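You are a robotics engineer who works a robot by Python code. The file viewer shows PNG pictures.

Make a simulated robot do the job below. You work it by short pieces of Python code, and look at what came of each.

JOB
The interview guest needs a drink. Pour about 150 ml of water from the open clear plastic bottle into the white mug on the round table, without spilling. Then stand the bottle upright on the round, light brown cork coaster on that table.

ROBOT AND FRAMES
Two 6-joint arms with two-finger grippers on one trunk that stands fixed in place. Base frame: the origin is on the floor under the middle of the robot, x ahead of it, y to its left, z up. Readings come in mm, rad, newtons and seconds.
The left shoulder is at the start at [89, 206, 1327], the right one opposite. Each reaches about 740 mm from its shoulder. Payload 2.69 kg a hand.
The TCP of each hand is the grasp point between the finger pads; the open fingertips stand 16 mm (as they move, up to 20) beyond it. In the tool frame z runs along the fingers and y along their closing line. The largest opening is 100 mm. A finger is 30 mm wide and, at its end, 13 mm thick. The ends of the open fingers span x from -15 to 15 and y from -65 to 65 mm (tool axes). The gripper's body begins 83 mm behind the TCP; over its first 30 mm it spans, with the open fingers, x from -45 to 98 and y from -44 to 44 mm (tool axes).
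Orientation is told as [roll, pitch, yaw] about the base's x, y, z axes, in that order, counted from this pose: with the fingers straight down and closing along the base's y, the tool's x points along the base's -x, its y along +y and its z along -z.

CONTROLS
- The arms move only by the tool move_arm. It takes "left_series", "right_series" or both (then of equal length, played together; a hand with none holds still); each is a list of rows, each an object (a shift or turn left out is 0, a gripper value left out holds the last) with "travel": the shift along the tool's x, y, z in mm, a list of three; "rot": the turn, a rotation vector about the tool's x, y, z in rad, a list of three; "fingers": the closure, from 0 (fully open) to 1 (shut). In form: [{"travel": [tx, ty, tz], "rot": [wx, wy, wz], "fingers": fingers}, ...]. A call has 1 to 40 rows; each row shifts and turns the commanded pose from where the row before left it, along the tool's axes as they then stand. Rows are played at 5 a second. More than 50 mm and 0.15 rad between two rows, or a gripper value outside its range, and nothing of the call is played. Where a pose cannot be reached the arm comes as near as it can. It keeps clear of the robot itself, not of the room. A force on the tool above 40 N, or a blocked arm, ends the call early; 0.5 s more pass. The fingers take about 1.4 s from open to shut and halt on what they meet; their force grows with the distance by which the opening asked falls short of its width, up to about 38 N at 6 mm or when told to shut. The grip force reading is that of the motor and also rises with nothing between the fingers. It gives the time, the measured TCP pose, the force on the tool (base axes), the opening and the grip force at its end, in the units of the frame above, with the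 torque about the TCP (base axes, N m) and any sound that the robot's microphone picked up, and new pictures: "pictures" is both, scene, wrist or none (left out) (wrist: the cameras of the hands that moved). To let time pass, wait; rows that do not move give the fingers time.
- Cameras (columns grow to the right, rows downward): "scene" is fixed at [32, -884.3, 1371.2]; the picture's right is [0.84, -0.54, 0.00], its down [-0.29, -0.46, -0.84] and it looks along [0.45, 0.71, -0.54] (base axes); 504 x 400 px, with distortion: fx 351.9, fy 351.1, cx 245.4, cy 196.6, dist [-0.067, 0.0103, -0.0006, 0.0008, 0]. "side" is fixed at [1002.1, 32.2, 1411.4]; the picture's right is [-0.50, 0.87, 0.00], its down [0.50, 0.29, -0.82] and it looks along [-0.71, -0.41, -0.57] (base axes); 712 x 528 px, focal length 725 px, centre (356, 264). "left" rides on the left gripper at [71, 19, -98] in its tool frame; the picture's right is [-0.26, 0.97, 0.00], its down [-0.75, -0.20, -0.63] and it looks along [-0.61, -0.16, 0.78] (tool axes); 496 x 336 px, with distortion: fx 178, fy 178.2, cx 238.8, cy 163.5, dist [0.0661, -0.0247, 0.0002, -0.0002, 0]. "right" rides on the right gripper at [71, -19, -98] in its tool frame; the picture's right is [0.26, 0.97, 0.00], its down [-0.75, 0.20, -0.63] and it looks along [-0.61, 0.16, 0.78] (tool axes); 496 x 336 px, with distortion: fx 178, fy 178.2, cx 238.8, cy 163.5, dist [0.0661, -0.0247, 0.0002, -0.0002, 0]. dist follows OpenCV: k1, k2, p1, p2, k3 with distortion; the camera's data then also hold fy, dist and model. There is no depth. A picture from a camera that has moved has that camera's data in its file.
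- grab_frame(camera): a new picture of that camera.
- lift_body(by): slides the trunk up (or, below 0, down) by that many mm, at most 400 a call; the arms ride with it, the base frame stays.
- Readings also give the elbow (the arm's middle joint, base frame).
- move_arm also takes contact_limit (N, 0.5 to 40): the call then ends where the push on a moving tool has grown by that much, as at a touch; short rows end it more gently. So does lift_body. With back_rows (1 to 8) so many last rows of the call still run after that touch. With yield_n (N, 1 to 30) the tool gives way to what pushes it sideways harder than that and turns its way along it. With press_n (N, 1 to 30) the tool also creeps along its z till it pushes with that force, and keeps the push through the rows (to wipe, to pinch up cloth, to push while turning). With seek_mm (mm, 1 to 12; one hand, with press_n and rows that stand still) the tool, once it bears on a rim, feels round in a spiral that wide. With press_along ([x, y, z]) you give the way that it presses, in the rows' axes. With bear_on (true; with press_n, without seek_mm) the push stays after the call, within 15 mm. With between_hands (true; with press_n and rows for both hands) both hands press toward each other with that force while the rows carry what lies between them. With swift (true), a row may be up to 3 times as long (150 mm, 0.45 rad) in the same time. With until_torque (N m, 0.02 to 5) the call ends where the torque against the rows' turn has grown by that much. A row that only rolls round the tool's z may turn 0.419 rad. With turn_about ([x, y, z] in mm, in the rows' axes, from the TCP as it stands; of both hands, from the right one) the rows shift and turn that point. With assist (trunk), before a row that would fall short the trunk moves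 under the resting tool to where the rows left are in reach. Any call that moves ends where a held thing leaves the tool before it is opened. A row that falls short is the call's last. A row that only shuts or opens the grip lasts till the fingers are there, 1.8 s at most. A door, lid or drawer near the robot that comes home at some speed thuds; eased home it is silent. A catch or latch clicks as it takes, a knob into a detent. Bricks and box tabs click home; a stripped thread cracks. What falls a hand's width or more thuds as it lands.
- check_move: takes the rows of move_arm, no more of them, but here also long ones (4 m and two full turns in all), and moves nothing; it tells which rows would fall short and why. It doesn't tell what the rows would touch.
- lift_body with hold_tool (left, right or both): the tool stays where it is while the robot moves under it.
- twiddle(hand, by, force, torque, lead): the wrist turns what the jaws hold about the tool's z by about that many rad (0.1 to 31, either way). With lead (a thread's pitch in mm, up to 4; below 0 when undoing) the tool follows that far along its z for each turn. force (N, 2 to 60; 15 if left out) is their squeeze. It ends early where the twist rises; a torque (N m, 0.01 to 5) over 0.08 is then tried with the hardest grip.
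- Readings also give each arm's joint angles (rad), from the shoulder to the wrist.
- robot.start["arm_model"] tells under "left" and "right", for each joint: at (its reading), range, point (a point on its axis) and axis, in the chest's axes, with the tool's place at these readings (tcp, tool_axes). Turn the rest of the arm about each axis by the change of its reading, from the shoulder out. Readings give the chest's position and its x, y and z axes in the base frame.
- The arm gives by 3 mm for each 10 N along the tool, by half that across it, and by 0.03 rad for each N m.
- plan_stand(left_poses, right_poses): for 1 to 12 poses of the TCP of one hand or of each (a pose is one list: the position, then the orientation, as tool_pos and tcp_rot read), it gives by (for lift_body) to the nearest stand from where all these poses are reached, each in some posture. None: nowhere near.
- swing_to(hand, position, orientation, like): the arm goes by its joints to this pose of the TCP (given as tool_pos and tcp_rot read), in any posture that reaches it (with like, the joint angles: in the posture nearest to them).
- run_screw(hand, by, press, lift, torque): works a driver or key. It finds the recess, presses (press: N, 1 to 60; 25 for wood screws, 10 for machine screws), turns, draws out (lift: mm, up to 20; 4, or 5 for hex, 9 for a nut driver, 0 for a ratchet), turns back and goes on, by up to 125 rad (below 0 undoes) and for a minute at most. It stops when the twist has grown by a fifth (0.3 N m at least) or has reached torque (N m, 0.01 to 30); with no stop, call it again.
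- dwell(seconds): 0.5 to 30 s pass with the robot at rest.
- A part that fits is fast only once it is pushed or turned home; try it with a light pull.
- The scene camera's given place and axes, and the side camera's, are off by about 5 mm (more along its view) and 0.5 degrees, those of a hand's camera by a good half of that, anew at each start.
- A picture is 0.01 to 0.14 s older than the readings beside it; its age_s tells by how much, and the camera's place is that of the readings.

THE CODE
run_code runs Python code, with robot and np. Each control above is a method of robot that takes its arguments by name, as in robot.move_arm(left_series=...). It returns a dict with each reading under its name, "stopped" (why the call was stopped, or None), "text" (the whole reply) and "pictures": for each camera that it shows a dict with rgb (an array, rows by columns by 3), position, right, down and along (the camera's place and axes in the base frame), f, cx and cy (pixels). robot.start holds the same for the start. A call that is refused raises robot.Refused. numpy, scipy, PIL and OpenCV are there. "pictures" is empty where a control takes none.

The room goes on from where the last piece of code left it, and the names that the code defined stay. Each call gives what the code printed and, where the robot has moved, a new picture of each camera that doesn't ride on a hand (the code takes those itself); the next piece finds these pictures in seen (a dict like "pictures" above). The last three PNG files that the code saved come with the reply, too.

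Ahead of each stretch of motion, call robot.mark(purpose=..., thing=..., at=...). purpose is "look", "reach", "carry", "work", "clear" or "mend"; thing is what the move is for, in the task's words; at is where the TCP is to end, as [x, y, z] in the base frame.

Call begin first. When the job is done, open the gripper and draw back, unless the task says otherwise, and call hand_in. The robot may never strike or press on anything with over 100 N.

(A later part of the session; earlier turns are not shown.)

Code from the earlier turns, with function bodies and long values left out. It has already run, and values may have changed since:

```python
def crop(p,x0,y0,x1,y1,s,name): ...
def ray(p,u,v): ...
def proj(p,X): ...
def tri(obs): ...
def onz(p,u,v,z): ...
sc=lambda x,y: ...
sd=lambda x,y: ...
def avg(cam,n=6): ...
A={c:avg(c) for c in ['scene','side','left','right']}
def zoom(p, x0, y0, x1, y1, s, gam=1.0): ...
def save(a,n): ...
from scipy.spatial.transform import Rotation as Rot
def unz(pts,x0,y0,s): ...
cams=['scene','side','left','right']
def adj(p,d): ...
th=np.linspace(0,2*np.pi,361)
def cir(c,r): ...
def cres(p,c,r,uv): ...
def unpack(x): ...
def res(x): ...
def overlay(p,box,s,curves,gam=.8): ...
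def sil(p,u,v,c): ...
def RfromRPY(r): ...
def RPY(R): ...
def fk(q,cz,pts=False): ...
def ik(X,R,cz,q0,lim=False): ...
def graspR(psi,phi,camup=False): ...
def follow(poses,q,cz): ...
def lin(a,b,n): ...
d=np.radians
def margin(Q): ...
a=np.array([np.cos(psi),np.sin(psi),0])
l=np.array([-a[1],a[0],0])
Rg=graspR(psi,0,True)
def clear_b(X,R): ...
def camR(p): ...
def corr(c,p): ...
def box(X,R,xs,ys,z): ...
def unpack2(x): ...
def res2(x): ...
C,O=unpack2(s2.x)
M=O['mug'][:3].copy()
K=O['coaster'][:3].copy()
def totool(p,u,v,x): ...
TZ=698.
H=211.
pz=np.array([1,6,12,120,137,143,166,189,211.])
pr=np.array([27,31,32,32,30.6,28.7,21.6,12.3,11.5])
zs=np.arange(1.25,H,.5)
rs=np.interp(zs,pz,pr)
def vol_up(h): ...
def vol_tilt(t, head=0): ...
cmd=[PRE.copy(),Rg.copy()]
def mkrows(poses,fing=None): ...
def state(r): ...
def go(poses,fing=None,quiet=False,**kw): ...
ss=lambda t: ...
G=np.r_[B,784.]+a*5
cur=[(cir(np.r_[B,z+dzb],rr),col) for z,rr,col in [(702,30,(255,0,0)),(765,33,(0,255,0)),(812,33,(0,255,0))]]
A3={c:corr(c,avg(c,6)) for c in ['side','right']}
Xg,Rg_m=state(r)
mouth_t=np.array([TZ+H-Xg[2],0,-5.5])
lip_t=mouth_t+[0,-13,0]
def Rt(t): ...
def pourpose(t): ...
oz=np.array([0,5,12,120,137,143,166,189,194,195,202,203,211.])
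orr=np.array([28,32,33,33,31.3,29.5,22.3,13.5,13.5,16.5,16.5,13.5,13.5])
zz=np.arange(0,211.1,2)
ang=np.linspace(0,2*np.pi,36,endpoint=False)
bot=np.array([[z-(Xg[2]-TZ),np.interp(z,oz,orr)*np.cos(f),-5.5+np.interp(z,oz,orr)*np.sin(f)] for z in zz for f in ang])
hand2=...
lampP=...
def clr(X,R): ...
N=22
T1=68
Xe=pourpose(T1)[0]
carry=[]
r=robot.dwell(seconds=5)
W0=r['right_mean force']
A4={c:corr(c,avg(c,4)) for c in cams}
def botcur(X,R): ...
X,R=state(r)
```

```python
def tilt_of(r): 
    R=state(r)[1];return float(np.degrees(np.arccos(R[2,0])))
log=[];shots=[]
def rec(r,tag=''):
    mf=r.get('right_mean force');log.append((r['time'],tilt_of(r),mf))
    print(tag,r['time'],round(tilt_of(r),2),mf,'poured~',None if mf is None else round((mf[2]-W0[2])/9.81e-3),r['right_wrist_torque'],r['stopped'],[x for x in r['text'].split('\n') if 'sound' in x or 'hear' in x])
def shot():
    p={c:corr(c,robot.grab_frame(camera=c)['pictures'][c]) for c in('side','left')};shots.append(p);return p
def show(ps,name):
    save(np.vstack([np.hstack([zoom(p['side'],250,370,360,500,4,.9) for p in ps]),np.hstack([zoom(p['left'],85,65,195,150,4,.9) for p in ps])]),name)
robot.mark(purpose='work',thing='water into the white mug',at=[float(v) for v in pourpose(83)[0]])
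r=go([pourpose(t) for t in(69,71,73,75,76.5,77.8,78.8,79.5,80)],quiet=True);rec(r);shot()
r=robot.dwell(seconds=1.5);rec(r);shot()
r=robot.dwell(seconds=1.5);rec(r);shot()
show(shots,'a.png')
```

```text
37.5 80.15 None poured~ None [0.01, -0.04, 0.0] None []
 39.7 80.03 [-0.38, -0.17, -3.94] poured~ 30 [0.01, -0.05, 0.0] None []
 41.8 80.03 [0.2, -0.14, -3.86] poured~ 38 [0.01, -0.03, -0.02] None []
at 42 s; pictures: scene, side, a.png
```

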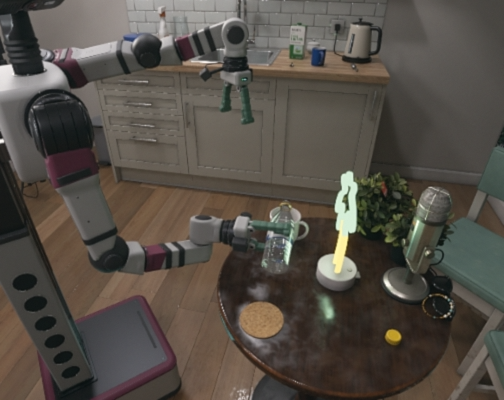

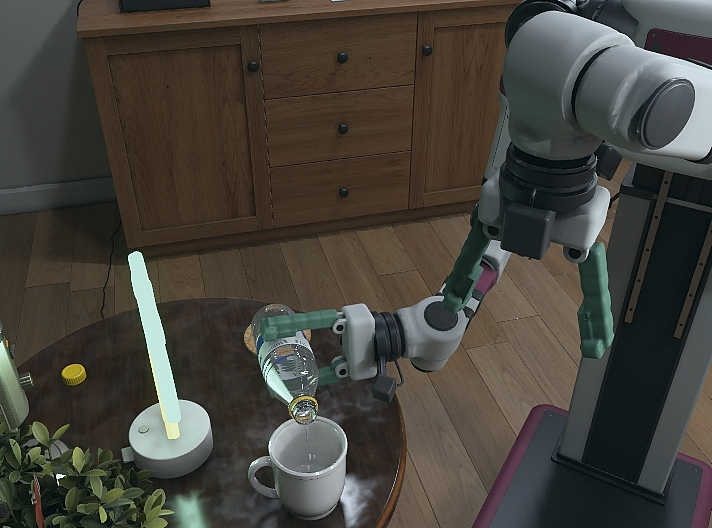

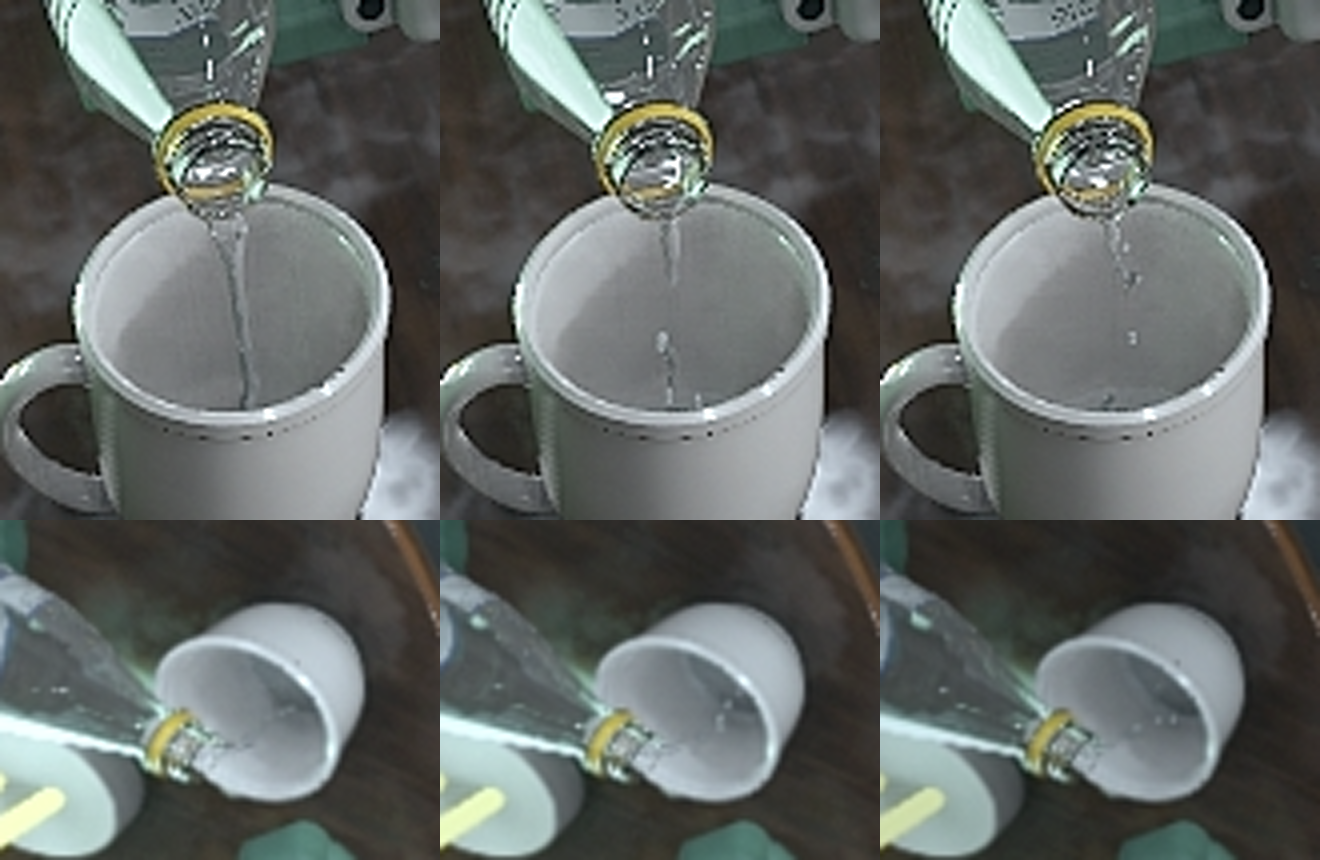

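```python
shots=[]
r=go([pourpose(t) for t in np.linspace(80,83.5,11)[1:]],quiet=True);rec(r);shot()
r=robot.dwell(seconds=2);rec(r);shot()
r=robot.dwell(seconds=3);rec(r);shot()
show(shots,'a.png')
```

```text
47.6 83.24 None poured~ None [-0.03, -0.03, 0.0] None []
 50.4 83.24 [-0.13, 0.09, -3.53] poured~ 71 [-0.02, -0.02, -0.03] None []
 54.1 83.24 [-0.05, 0.06, -3.41] poured~ 84 [0.03, -0.05, 0.01] None []
at 55 s; pictures: scene, side, a.png
```

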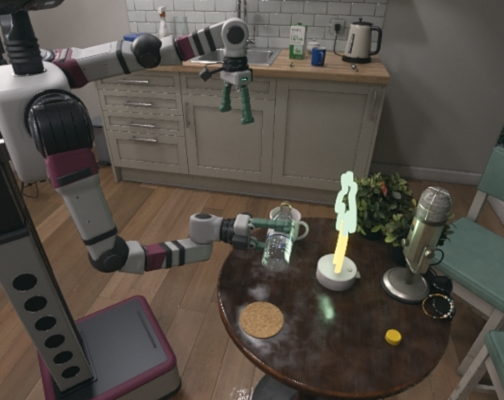

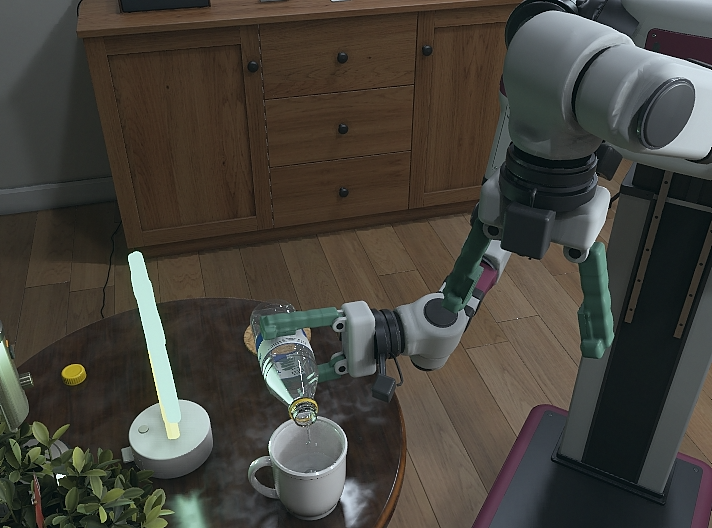

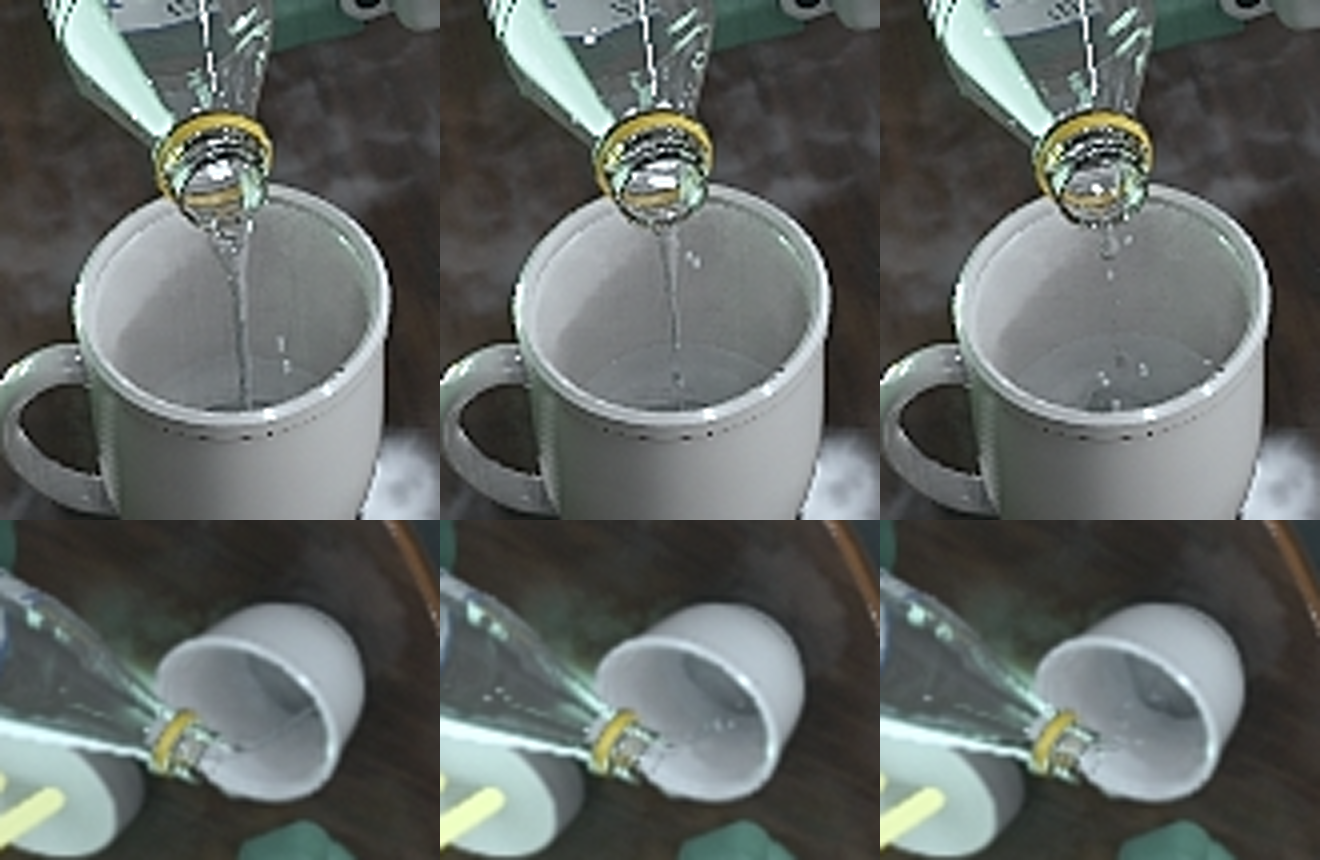

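```python
r=robot.dwell(seconds=4);rec(r)
A5={c:corr(c,avg(c,5)) for c in('side','right')}
X,R=state(r);print(X,tilt_of(r))
cur=[(cir(np.r_[M[:2],z],rr)[170:260],col) for z,rr,col in [(720,35,(255,0,0)),(730,37,(0,255,0)),(740,37.5,(0,0,255)),(750,37.5,(255,255,0))]]
save(np.hstack([overlay(A5['side'],(260,405,355,525),7,cur,1.2),zoom(A5['side'],260,405,355,525,7,1.2)]),'a.png')
save(zoom(A5['right'],160,0,360,280,4,.8),'b.png')
print([sil(C['side'],u,v,M[:2]) for u,v in unz([(582,800),(578,880),(565,950),(545,1010),(222,900),(250,1000),(275,1045),(530,1040)],230,300,5)])
```

```text
61.5 83.24 [-0.07, -0.05, -3.14] poured~ 111 [0.01, -0.04, 0.01] None []
[ 468.7 -379.2  814.5] 83.23909801745629
[(-42.7, np.float64(761.2)), (-41.6, np.float64(733.5)), (-38.3, np.float64(708.1)), (-33.3, np.float64(685.6)), (40.1, np.float64(736.2)), (36.0, np.float64(698.9)), (31.1, np.float64(680.6)), (-29.6, np.float64(674.2))]
at 63 s; pictures: scene, side, a.png, b.png
```

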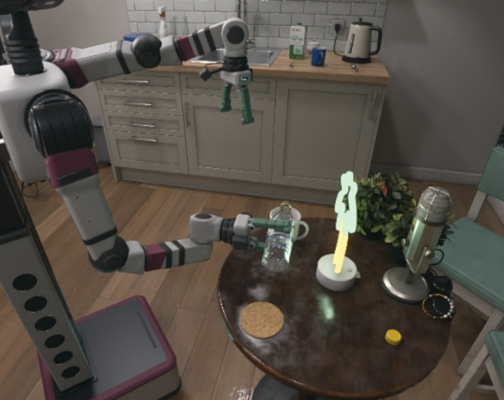

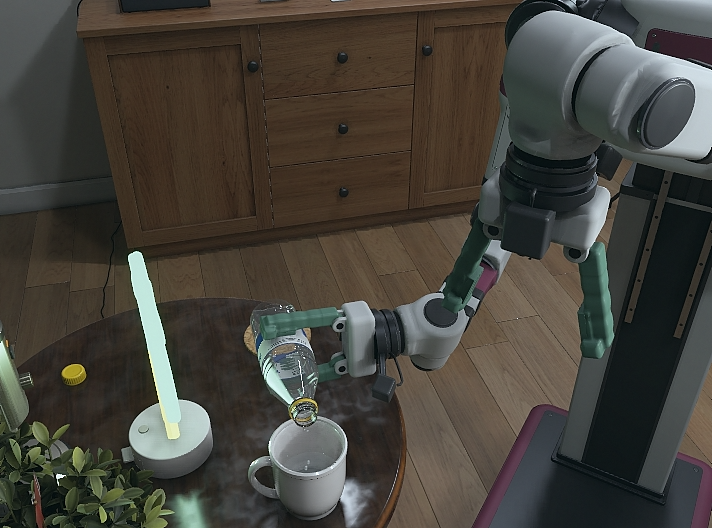

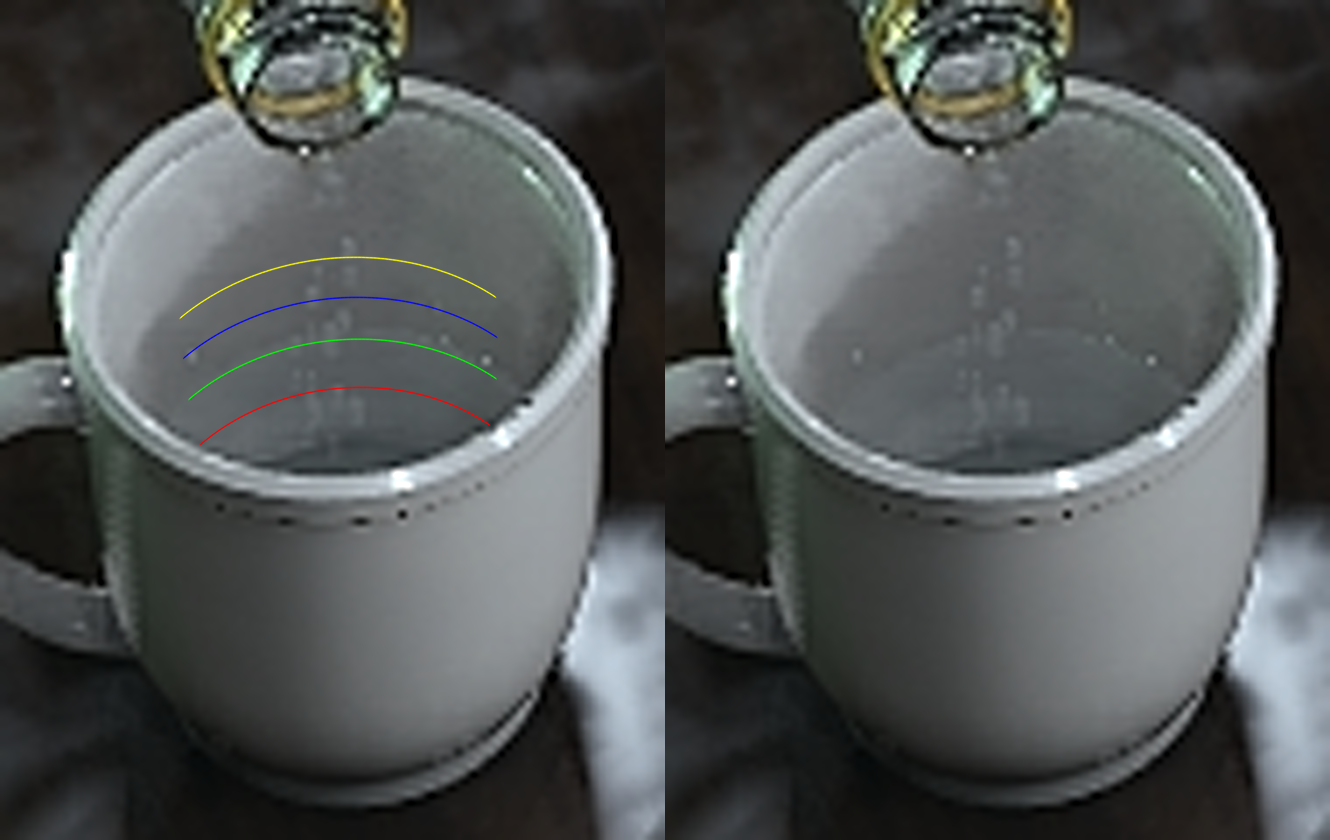

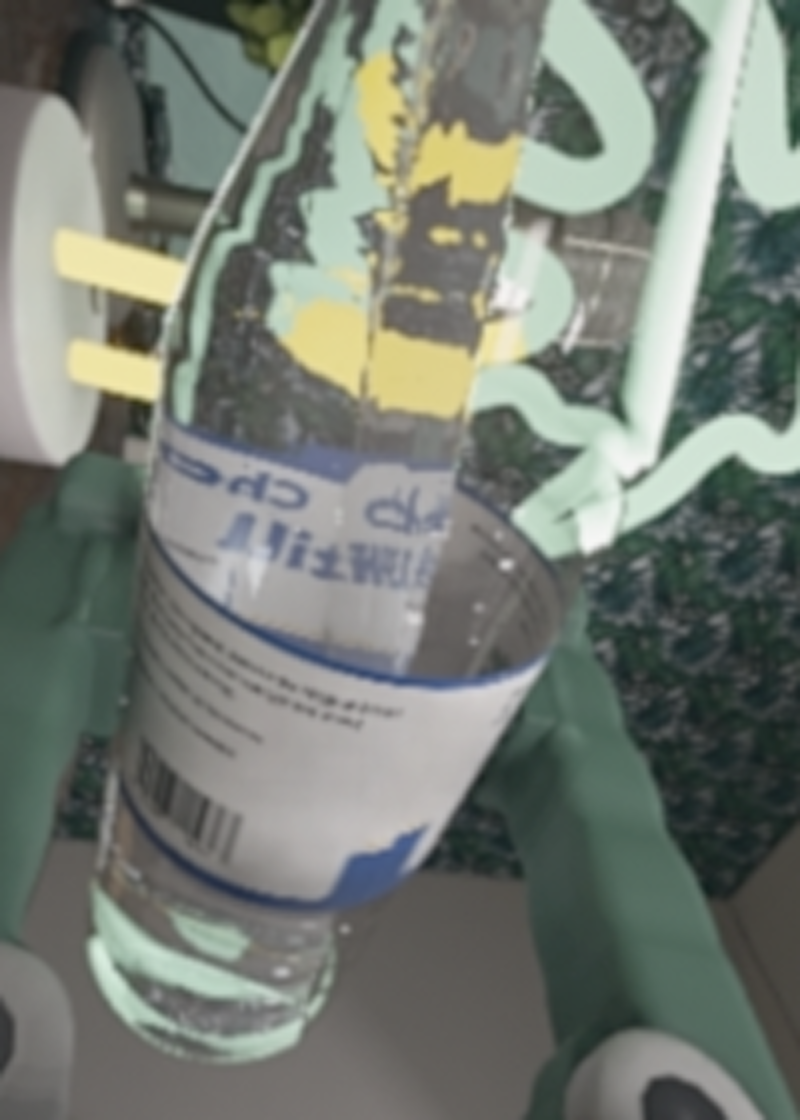

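```python
def hitwall(p,u,v,X,R,rad,near=True,dy=0.0):
    o,rr=ray(p,u,v);o=R.T@(o-X)-[0,dy,-5.5];rr=R.T@rr
    ts=np.arange(20,260,.05);P=o+ts[:,None]*rr;zb=P[:,0]+Xg[2]-TZ
    ins=np.hypot(P[:,1],P[:,2])<np.interp(zb,pz,pr)*rad
    if not ins.any(): return None
    i=np.where(ins)[0][0 if near else -1];return X+R@(P[i]+[0,dy,-5.5])
def vol_lev(X,R,lev,k=1):
    t=np.arccos(R[2,0]);base=(X+R@[-(Xg[2]-TZ),0,-5.5])[2];rk=rs*k
    y=np.clip((lev-base-zs*np.cos(t))/np.sin(t)/rk,-1,1)
    return (rk**2*(np.arcsin(y)+np.pi/2+y*np.sqrt(1-y*y))*.5).sum()/1e3
for u,v in unz([(412,672),(445,540),(475,400),(515,185),(548,10)],160,0,4):
    P=hitwall(A5['right'],u,v,X,R,1);print(P.round(1),round(vol_lev(X,R,P[2])))
print('lip z',(X+R@(mouth_t+[0,-11.5,0]))[2])
X4,R4=np.array([471.5,-376.0,801.1]),RfromRPY([1.571,0.389,-2.355])
for u,v in unz([(718,415),(722,300),(722,200),(716,100)],0,0,2.5):
    P=hitwall(A4['right'],u,v,X4,R4,1);print('full',P.round(1),round(vol_lev(X4,R4,P[2])))
for u,v in unz([(450,262),(520,298),(600,325),(680,338),(750,338)],60,0,3):
    P=hitwall(A3['right'],u,v,Xg,Rg_m,1);print('upright',P.round(1),round(vol_up(P[2]-TZ)))
```

```text
[ 460.3 -334.7  821. ] 328
[ 472.3 -323.6  820.5] 323
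[ 483.  -316.1  820.2] 319
[ 497.  -308.8  819.8] 315
[ 506.7 -304.   819.6] 313
lip z 817.6525493891601
full [ 461.2 -340.4  827. ] 444
full [ 476.7 -320.7  825.9] 438
full [ 488.  -313.5  825.8] 437
full [ 497.7 -308.1  825.1] 433
upright [ 443.2 -517.1  833.5] 427
upright [ 430.7 -518.1  834.2] 429
upright [ 421.4 -522.7  834.8] 432
upright [ 414.4 -530.1  835.6] 433
upright [ 410.  -540.3  836.5] 436
at 63 s; pictures: none, as the robot has not moved
```

```python
shots=[]
r=go([pourpose(t) for t in np.linspace(83.5,85.8,7)[1:]],quiet=True);rec(r)
r=robot.dwell(seconds=4);rec(r)
A6={c:corr(c,robot.grab_frame(camera=c)['pictures'][c]) for c in('side','right')}
X,R=state(r)
save(np.hstack([overlay(A6['side'],(260,405,355,525),7,cur,1.2),zoom(A6['side'],260,405,355,525,7,1.2)]),'a.png')
save(zoom(A6['right'],160,0,360,280,4,.8),'b.png')
```

```text
64.4 85.42 None poured~ None [-0.04, -0.03, 0.0] None []
 68.6 85.42 [-0.13, 0.05, -2.92] poured~ 134 [-0.01, -0.06, 0.01] None []
at 69 s; pictures: scene, side, a.png, b.png
```

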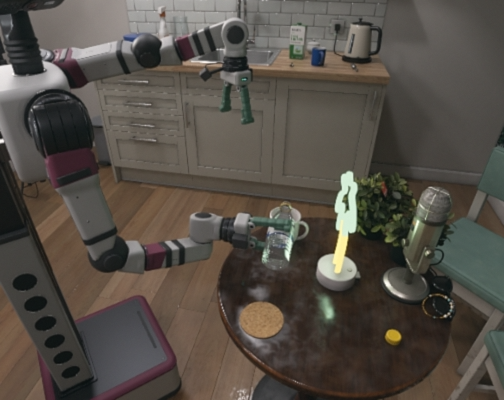

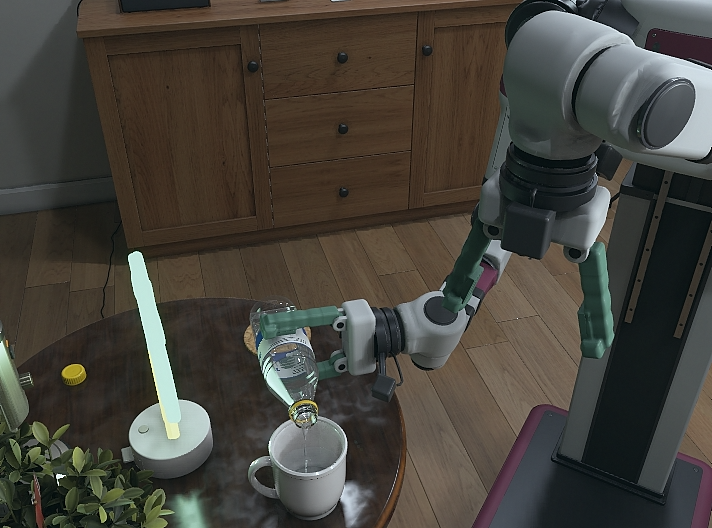

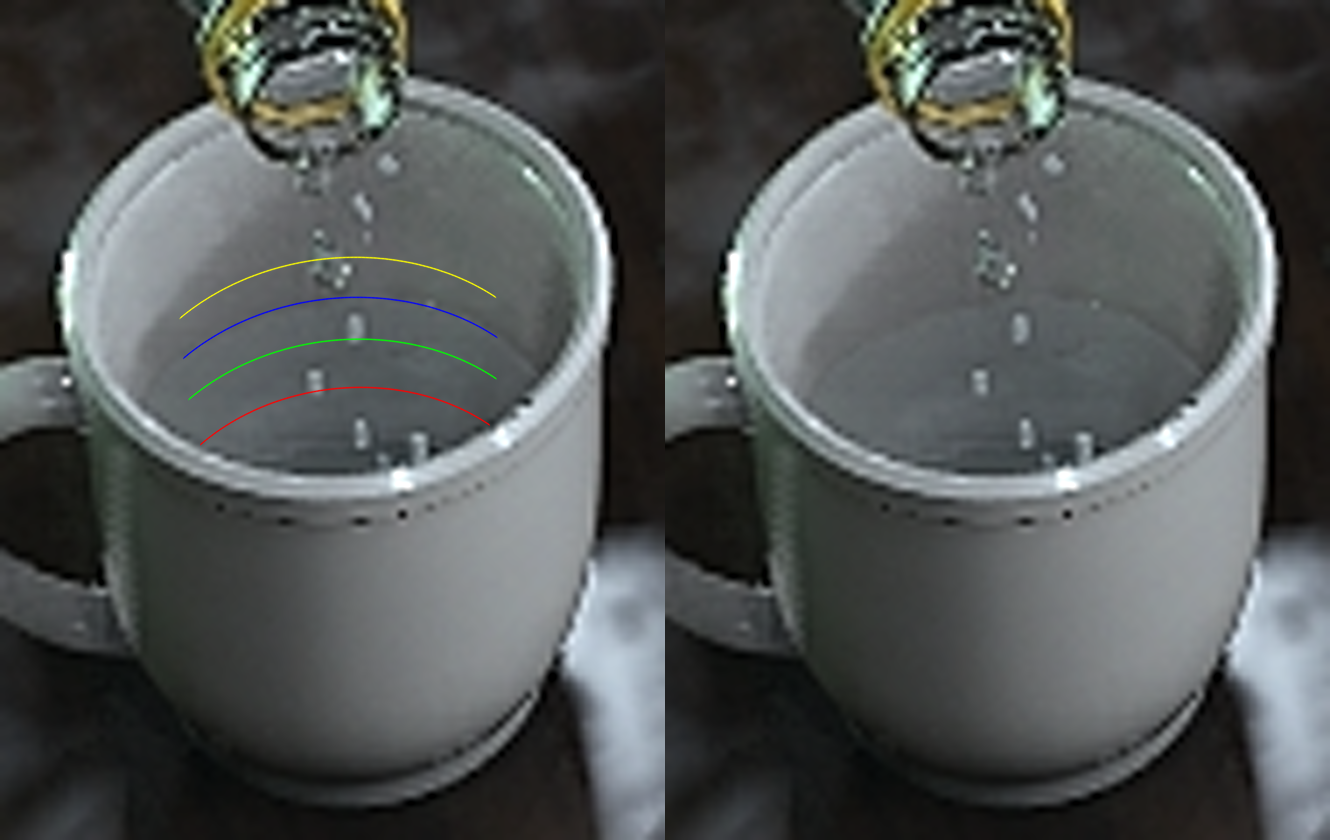

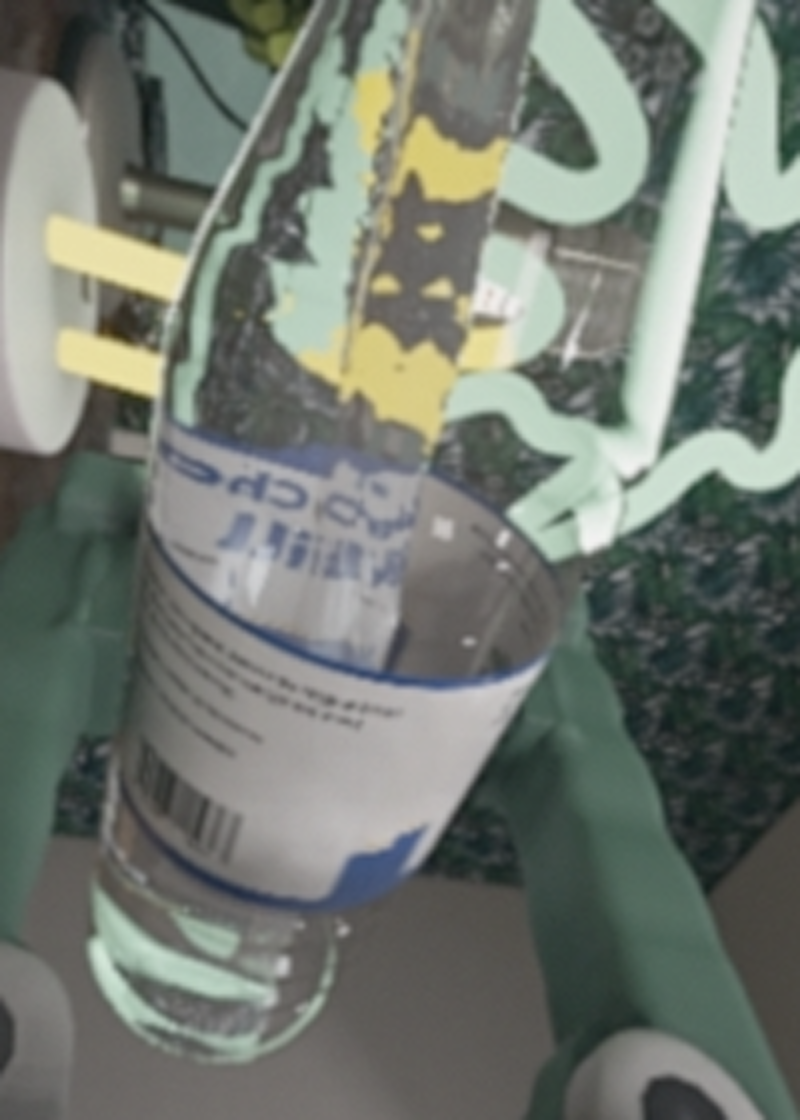

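```python
Kt=np.r_[K[:2],K[2]+(Xg[2]-TZ)]+a*5.5
HOV=Kt+[0,0,9]
back=[pourpose(t) for t in(84.5,82,78.5,74.5,70)]
Xs=back[-1][0];N=20
for u in np.linspace(0,1,N+1)[1:]:
    v=min(u/.8,1);t=70*(1-(v**3*(-2+1.05)+v**2*(3-2.1)+1.05*v))
    X=Xs+(np.r_[HOV[:2],Xs[2]]-Xs)*ss((u-.12)/.8)
    X[2]=Xs[2]+(820-Xs[2])*ss(u/.35)+(HOV[2]-820)*ss((u-.62)/.38)
    back.append((X,Rt(t)))
cl=np.array([clr(*p) for p in back]);print(cl.min(0))
chk=robot.check_move(right_series=mkrows(back))['text'];print(chk)
assert 'every row' in chk and cl.min()>8
robot.mark(purpose='work',thing='water into the white mug',at=[float(v) for v in Xs])
robot.mark(purpose='carry',thing='bottle onto the cork coaster',at=[float(v) for v in Kt])
r=go(back)
r=robot.dwell(seconds=4);rec(r)
A7={c:corr(c,avg(c,5)) for c in cams}
X,R=state(r);print(X,R.round(3))
save(np.hstack([overlay(A7['side'],(260,405,355,525),7,cur,1.2),overlay(A7['side'],(215,195,320,375),840/180,botcur(X,R)+[(cir(K,50.9),(255,255,0))])]),'a.png')
save(overlay(A7['right'],(60,0,420,300),3,botcur(X,R)[:3]+[(cir(K,50.9),(255,255,0))]),'b.png')
save(overlay(A7['scene'],(200,190,330,350),6,botcur(X,R)+[(cir(K,50.9),(255,255,0))]),'c.png')
```

```text
[13. 77. 14. 35. 69. 32.]
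every row is in reach
t 77.4 stop None pos [ 342.8 -485.   799.4] err [-0.5 -0.1  0.1] [-0.01  0.16 -0.  ] F [-0.2, -0.5, -2.3] None T [0.0, -0.01, -0.03] gap 59.5 22.2 q [-0.407, 0.408, 0.0, 1.511, -1.656, -0.75, -0.899]
 81.4 0.22 [0.18, 0.02, -2.78] poured~ 148 [-0.02, 0.0, 0.0] None []
[ 342.7 -484.9  799.5] [[ 0.004 -0.707  0.708]
 [-0.001 -0.708 -0.707]
 [ 1.     0.002 -0.003]]
at 81 s; pictures: scene, side, a.png, b.png, c.png
```

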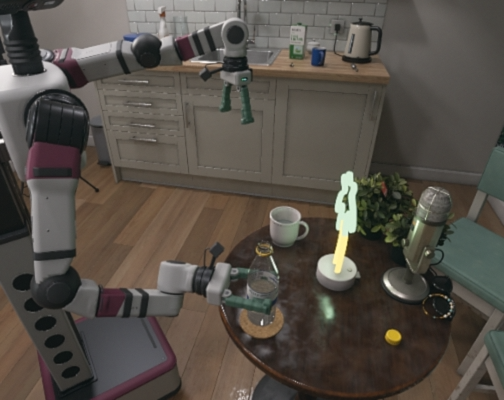

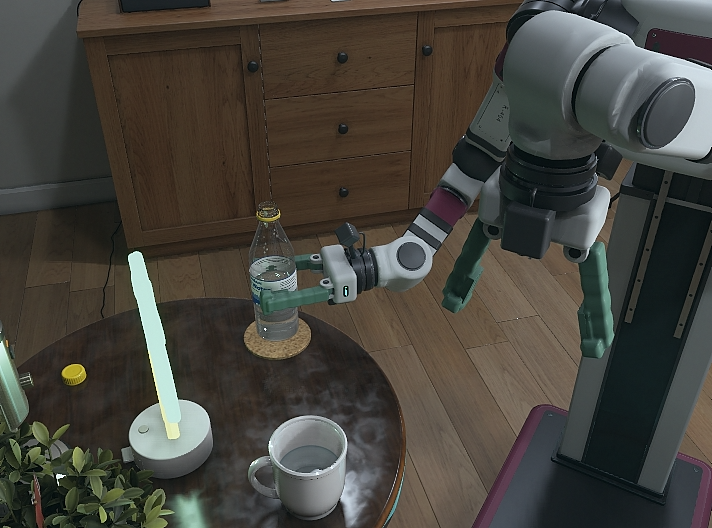

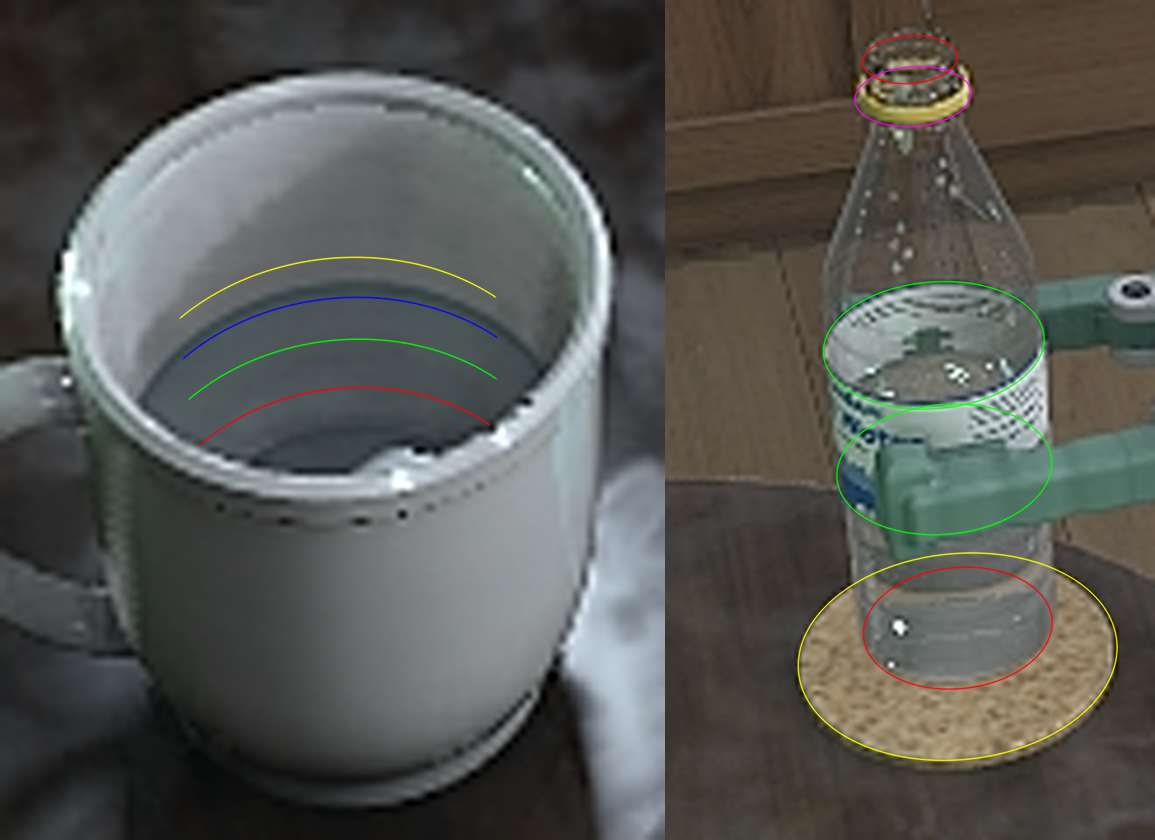

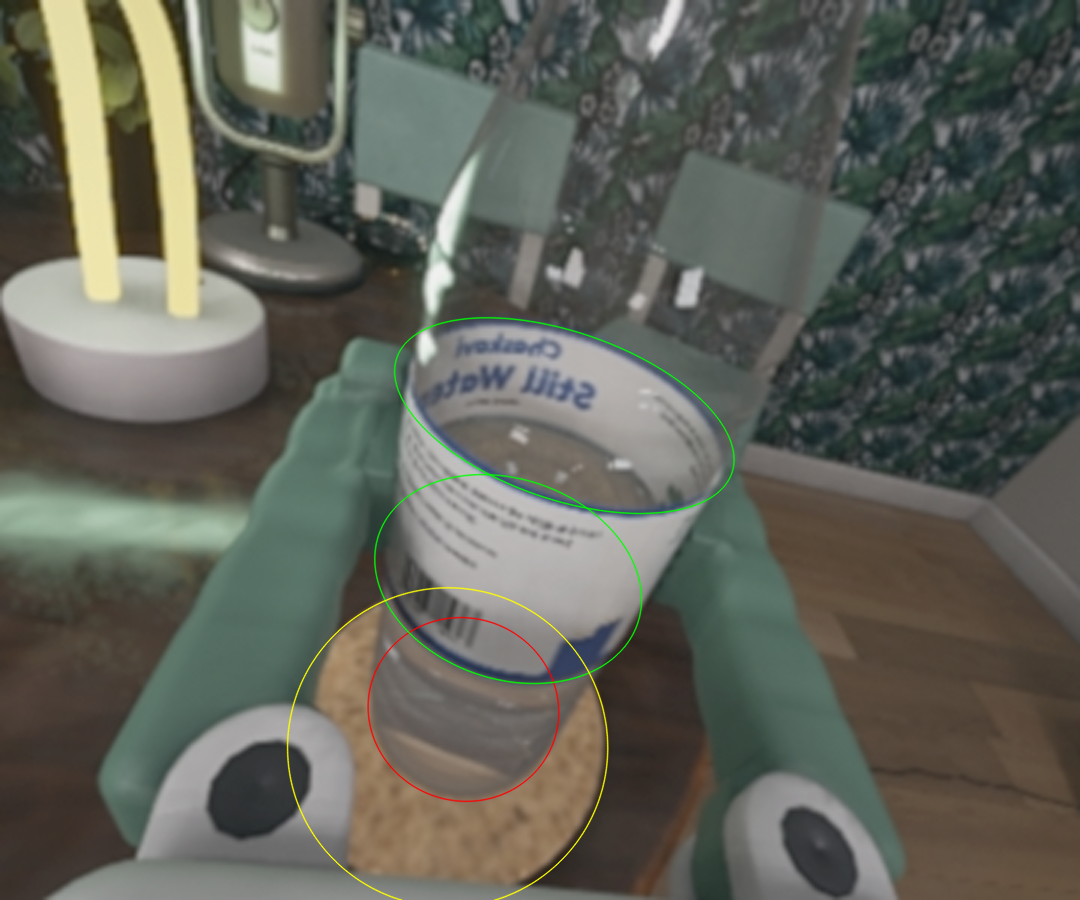

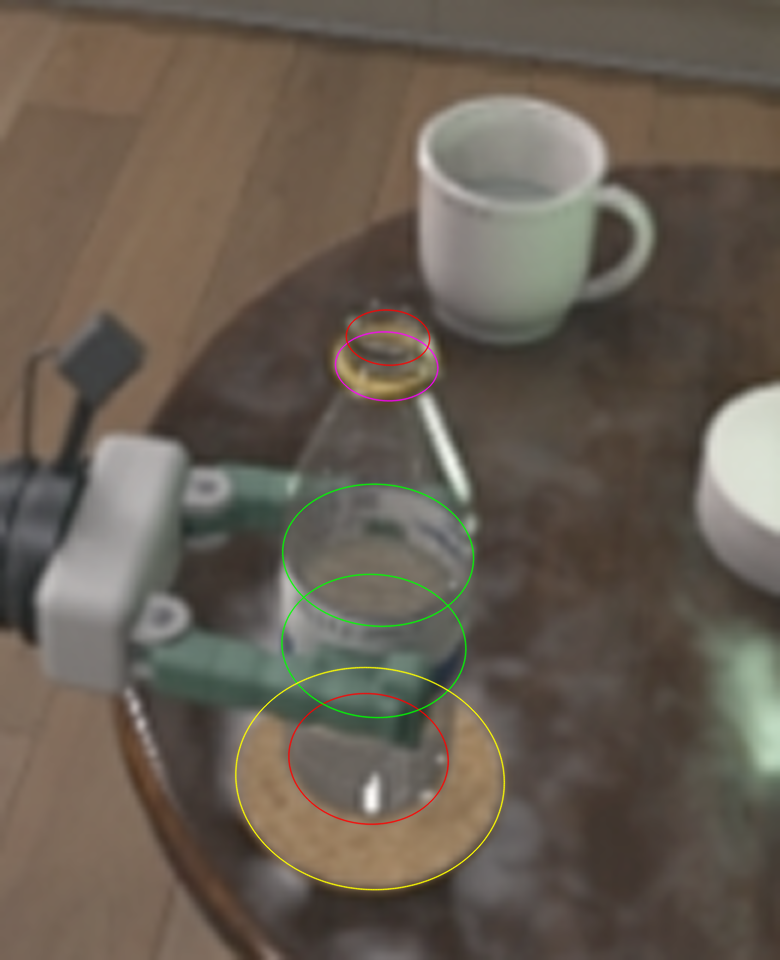

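```python
robot.mark(purpose='carry',thing='bottle onto the cork coaster',at=[float(v) for v in Kt])
r=go([(HOV-[0,0,z],Rg) for z in(2.5,5,7,8.5,10,11,12,13,14,15)],contact_limit=3)
print(r['text'][:200])
r=robot.dwell(seconds=1);print(r['right_mean force'],r['right_tool_pos'],r['right_wrist_torque'])
```

```text
t 83.3 stop stopped in row 7 (right hand): the force on the tool changed by as much as was asked; the commanded pose now lies on the row's line, as far along as the tool got pos [ 343.3 -484.   789.3] err [0.  0.9 5. ] [0.02 0.22 0.22] F [0.2, -0.3, -2.2] None T [-0.02, -0.03, -0.02] gap 59.5 22.2 q [-0.398, 0.403, 0.0, 1.47, -1.696, -0.752, -0.85]
time: 83.3
left_tool_pos: [521.8, -79.4, 1036.1]
left_tcp_rot: [0.001, 0.0, 0.001]
left_wrist_force: [-0.3, 0.1, 0.3]
left_wrist_torque: [0.0, -0.04, -0.02]
left_finger_gap: 99.8
left_finger_force: 0.
[0.16, -0.02, -2.62] [343.5, -484.1, 789.3] [-0.01, -0.03, 0.0]
at 84 s; pictures: scene, side
```

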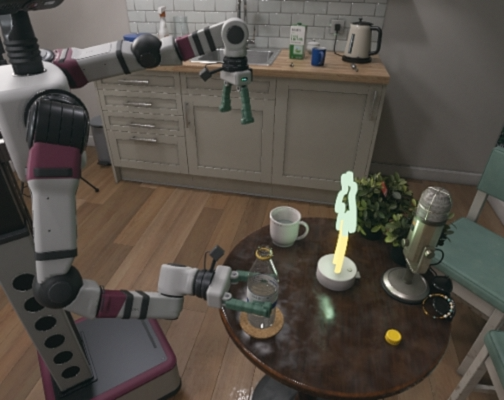

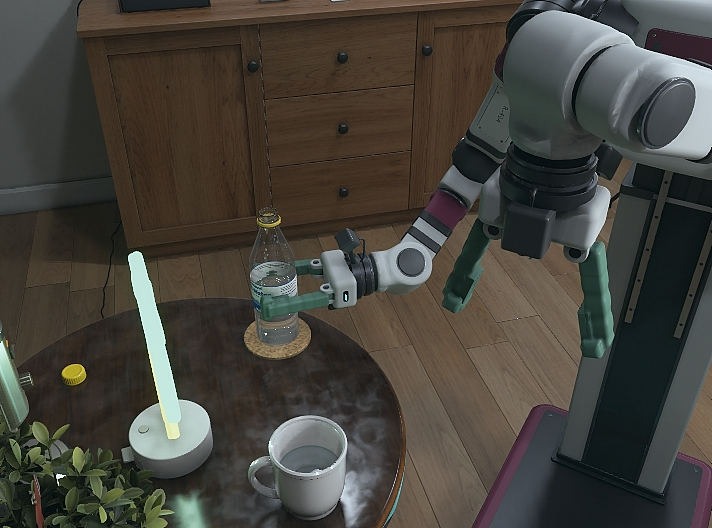

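```python
P=(cmd[0]-[0,0,1.0],cmd[1].copy())
r=go([P,P,P,P])
```

```text
t 85.2 stop None pos [ 343.6 -484.2  789.2] err [ 0.3 -0.2  0.9] [-0.03 -0.06  0.01] F [-1.1, -0.3, 0.1] [-0.27, 0.04, -0.58] T [-0.03, -0.04, 0.0] gap 59.5 22.7 q [-0.396, 0.403, 0.0, 1.466, -1.696, -0.752, -0.848]
at 85 s; pictures: scene, side
```

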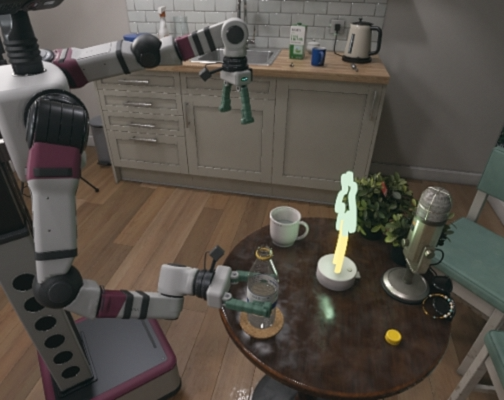

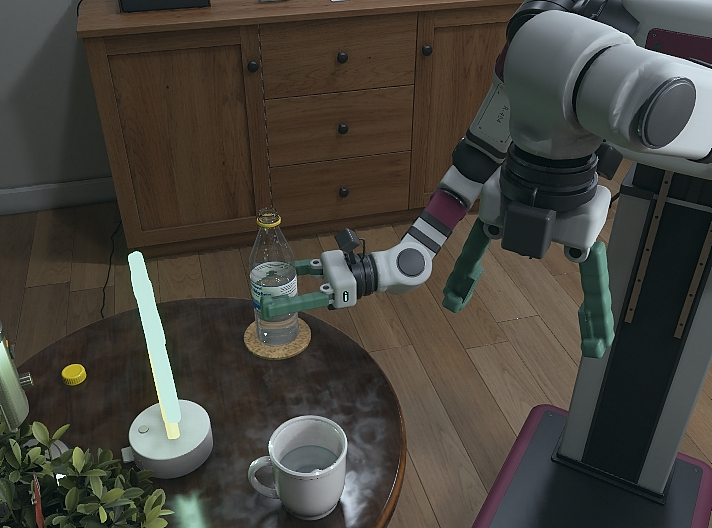

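```python
S=cmd[0].copy();Rr=cmd[1].copy()
out=[(S,Rr)]+[(S-a*125*ss(u)+np.array([0,0,55])*ss((u-.2)/.8),Rr) for u in np.linspace(0,1,10)[1:]]
chk=robot.check_move(right_series=mkrows(out))['text'];print(chk)
assert 'every row' in chk
robot.mark(purpose='clear',thing='bottle on the cork coaster',at=[float(v) for v in out[-1][0]])
r=go(out,fing=0.)
A8={c:corr(c,avg(c,5)) for c in cams}
cu=[(cir(np.r_[K[:2],K[2]+z],rr),col) for z,rr,col in [(1,30,(255,0,0)),(112,33,(0,255,0)),(198.8,16.5,(255,0,255))]]
save(np.hstack([zoom(A['side'],110,200,420,528,2.4,.8),overlay(A8['side'],(110,200,420,528),2.4,cu)]),'a.png')
save(np.hstack([zoom(A['scene'],210,165,470,400,2.8,.8),overlay(A8['scene'],(210,165,470,400),2.8,cu)]),'b.png')
save(zoom(A8['right'],0,0,496,336,2.5,.8),'c.png')
for u,v in unz([(500,416),(560,425),(610,452)],60,0,3):
    P=hitwall(A7['right'],u,v,X,R,1,near=False);h=P[2]-(X[2]-(Xg[2]-TZ));print('level',round(h,1),'poured',round(431-vol_up(h)))
```

```text
every row is in reach
t 89.0 stop None pos [ 255.  -397.1  843.4] err [ 0.1 -1.5  0.1] [-0.08 -0.07  0.01] F [1.0, 0.9, -0.2] None T [0.01, 0.01, 0.03] gap 100.0 0.0 q [-0.759, 0.129, 0.0, 1.934, -1.862, -0.688, -0.983]
level 85.7 poured 163
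level 86.6 poured 159
level 85.9 poured 161
at 89 s; pictures: scene, side, a.png, b.png, c.png
```

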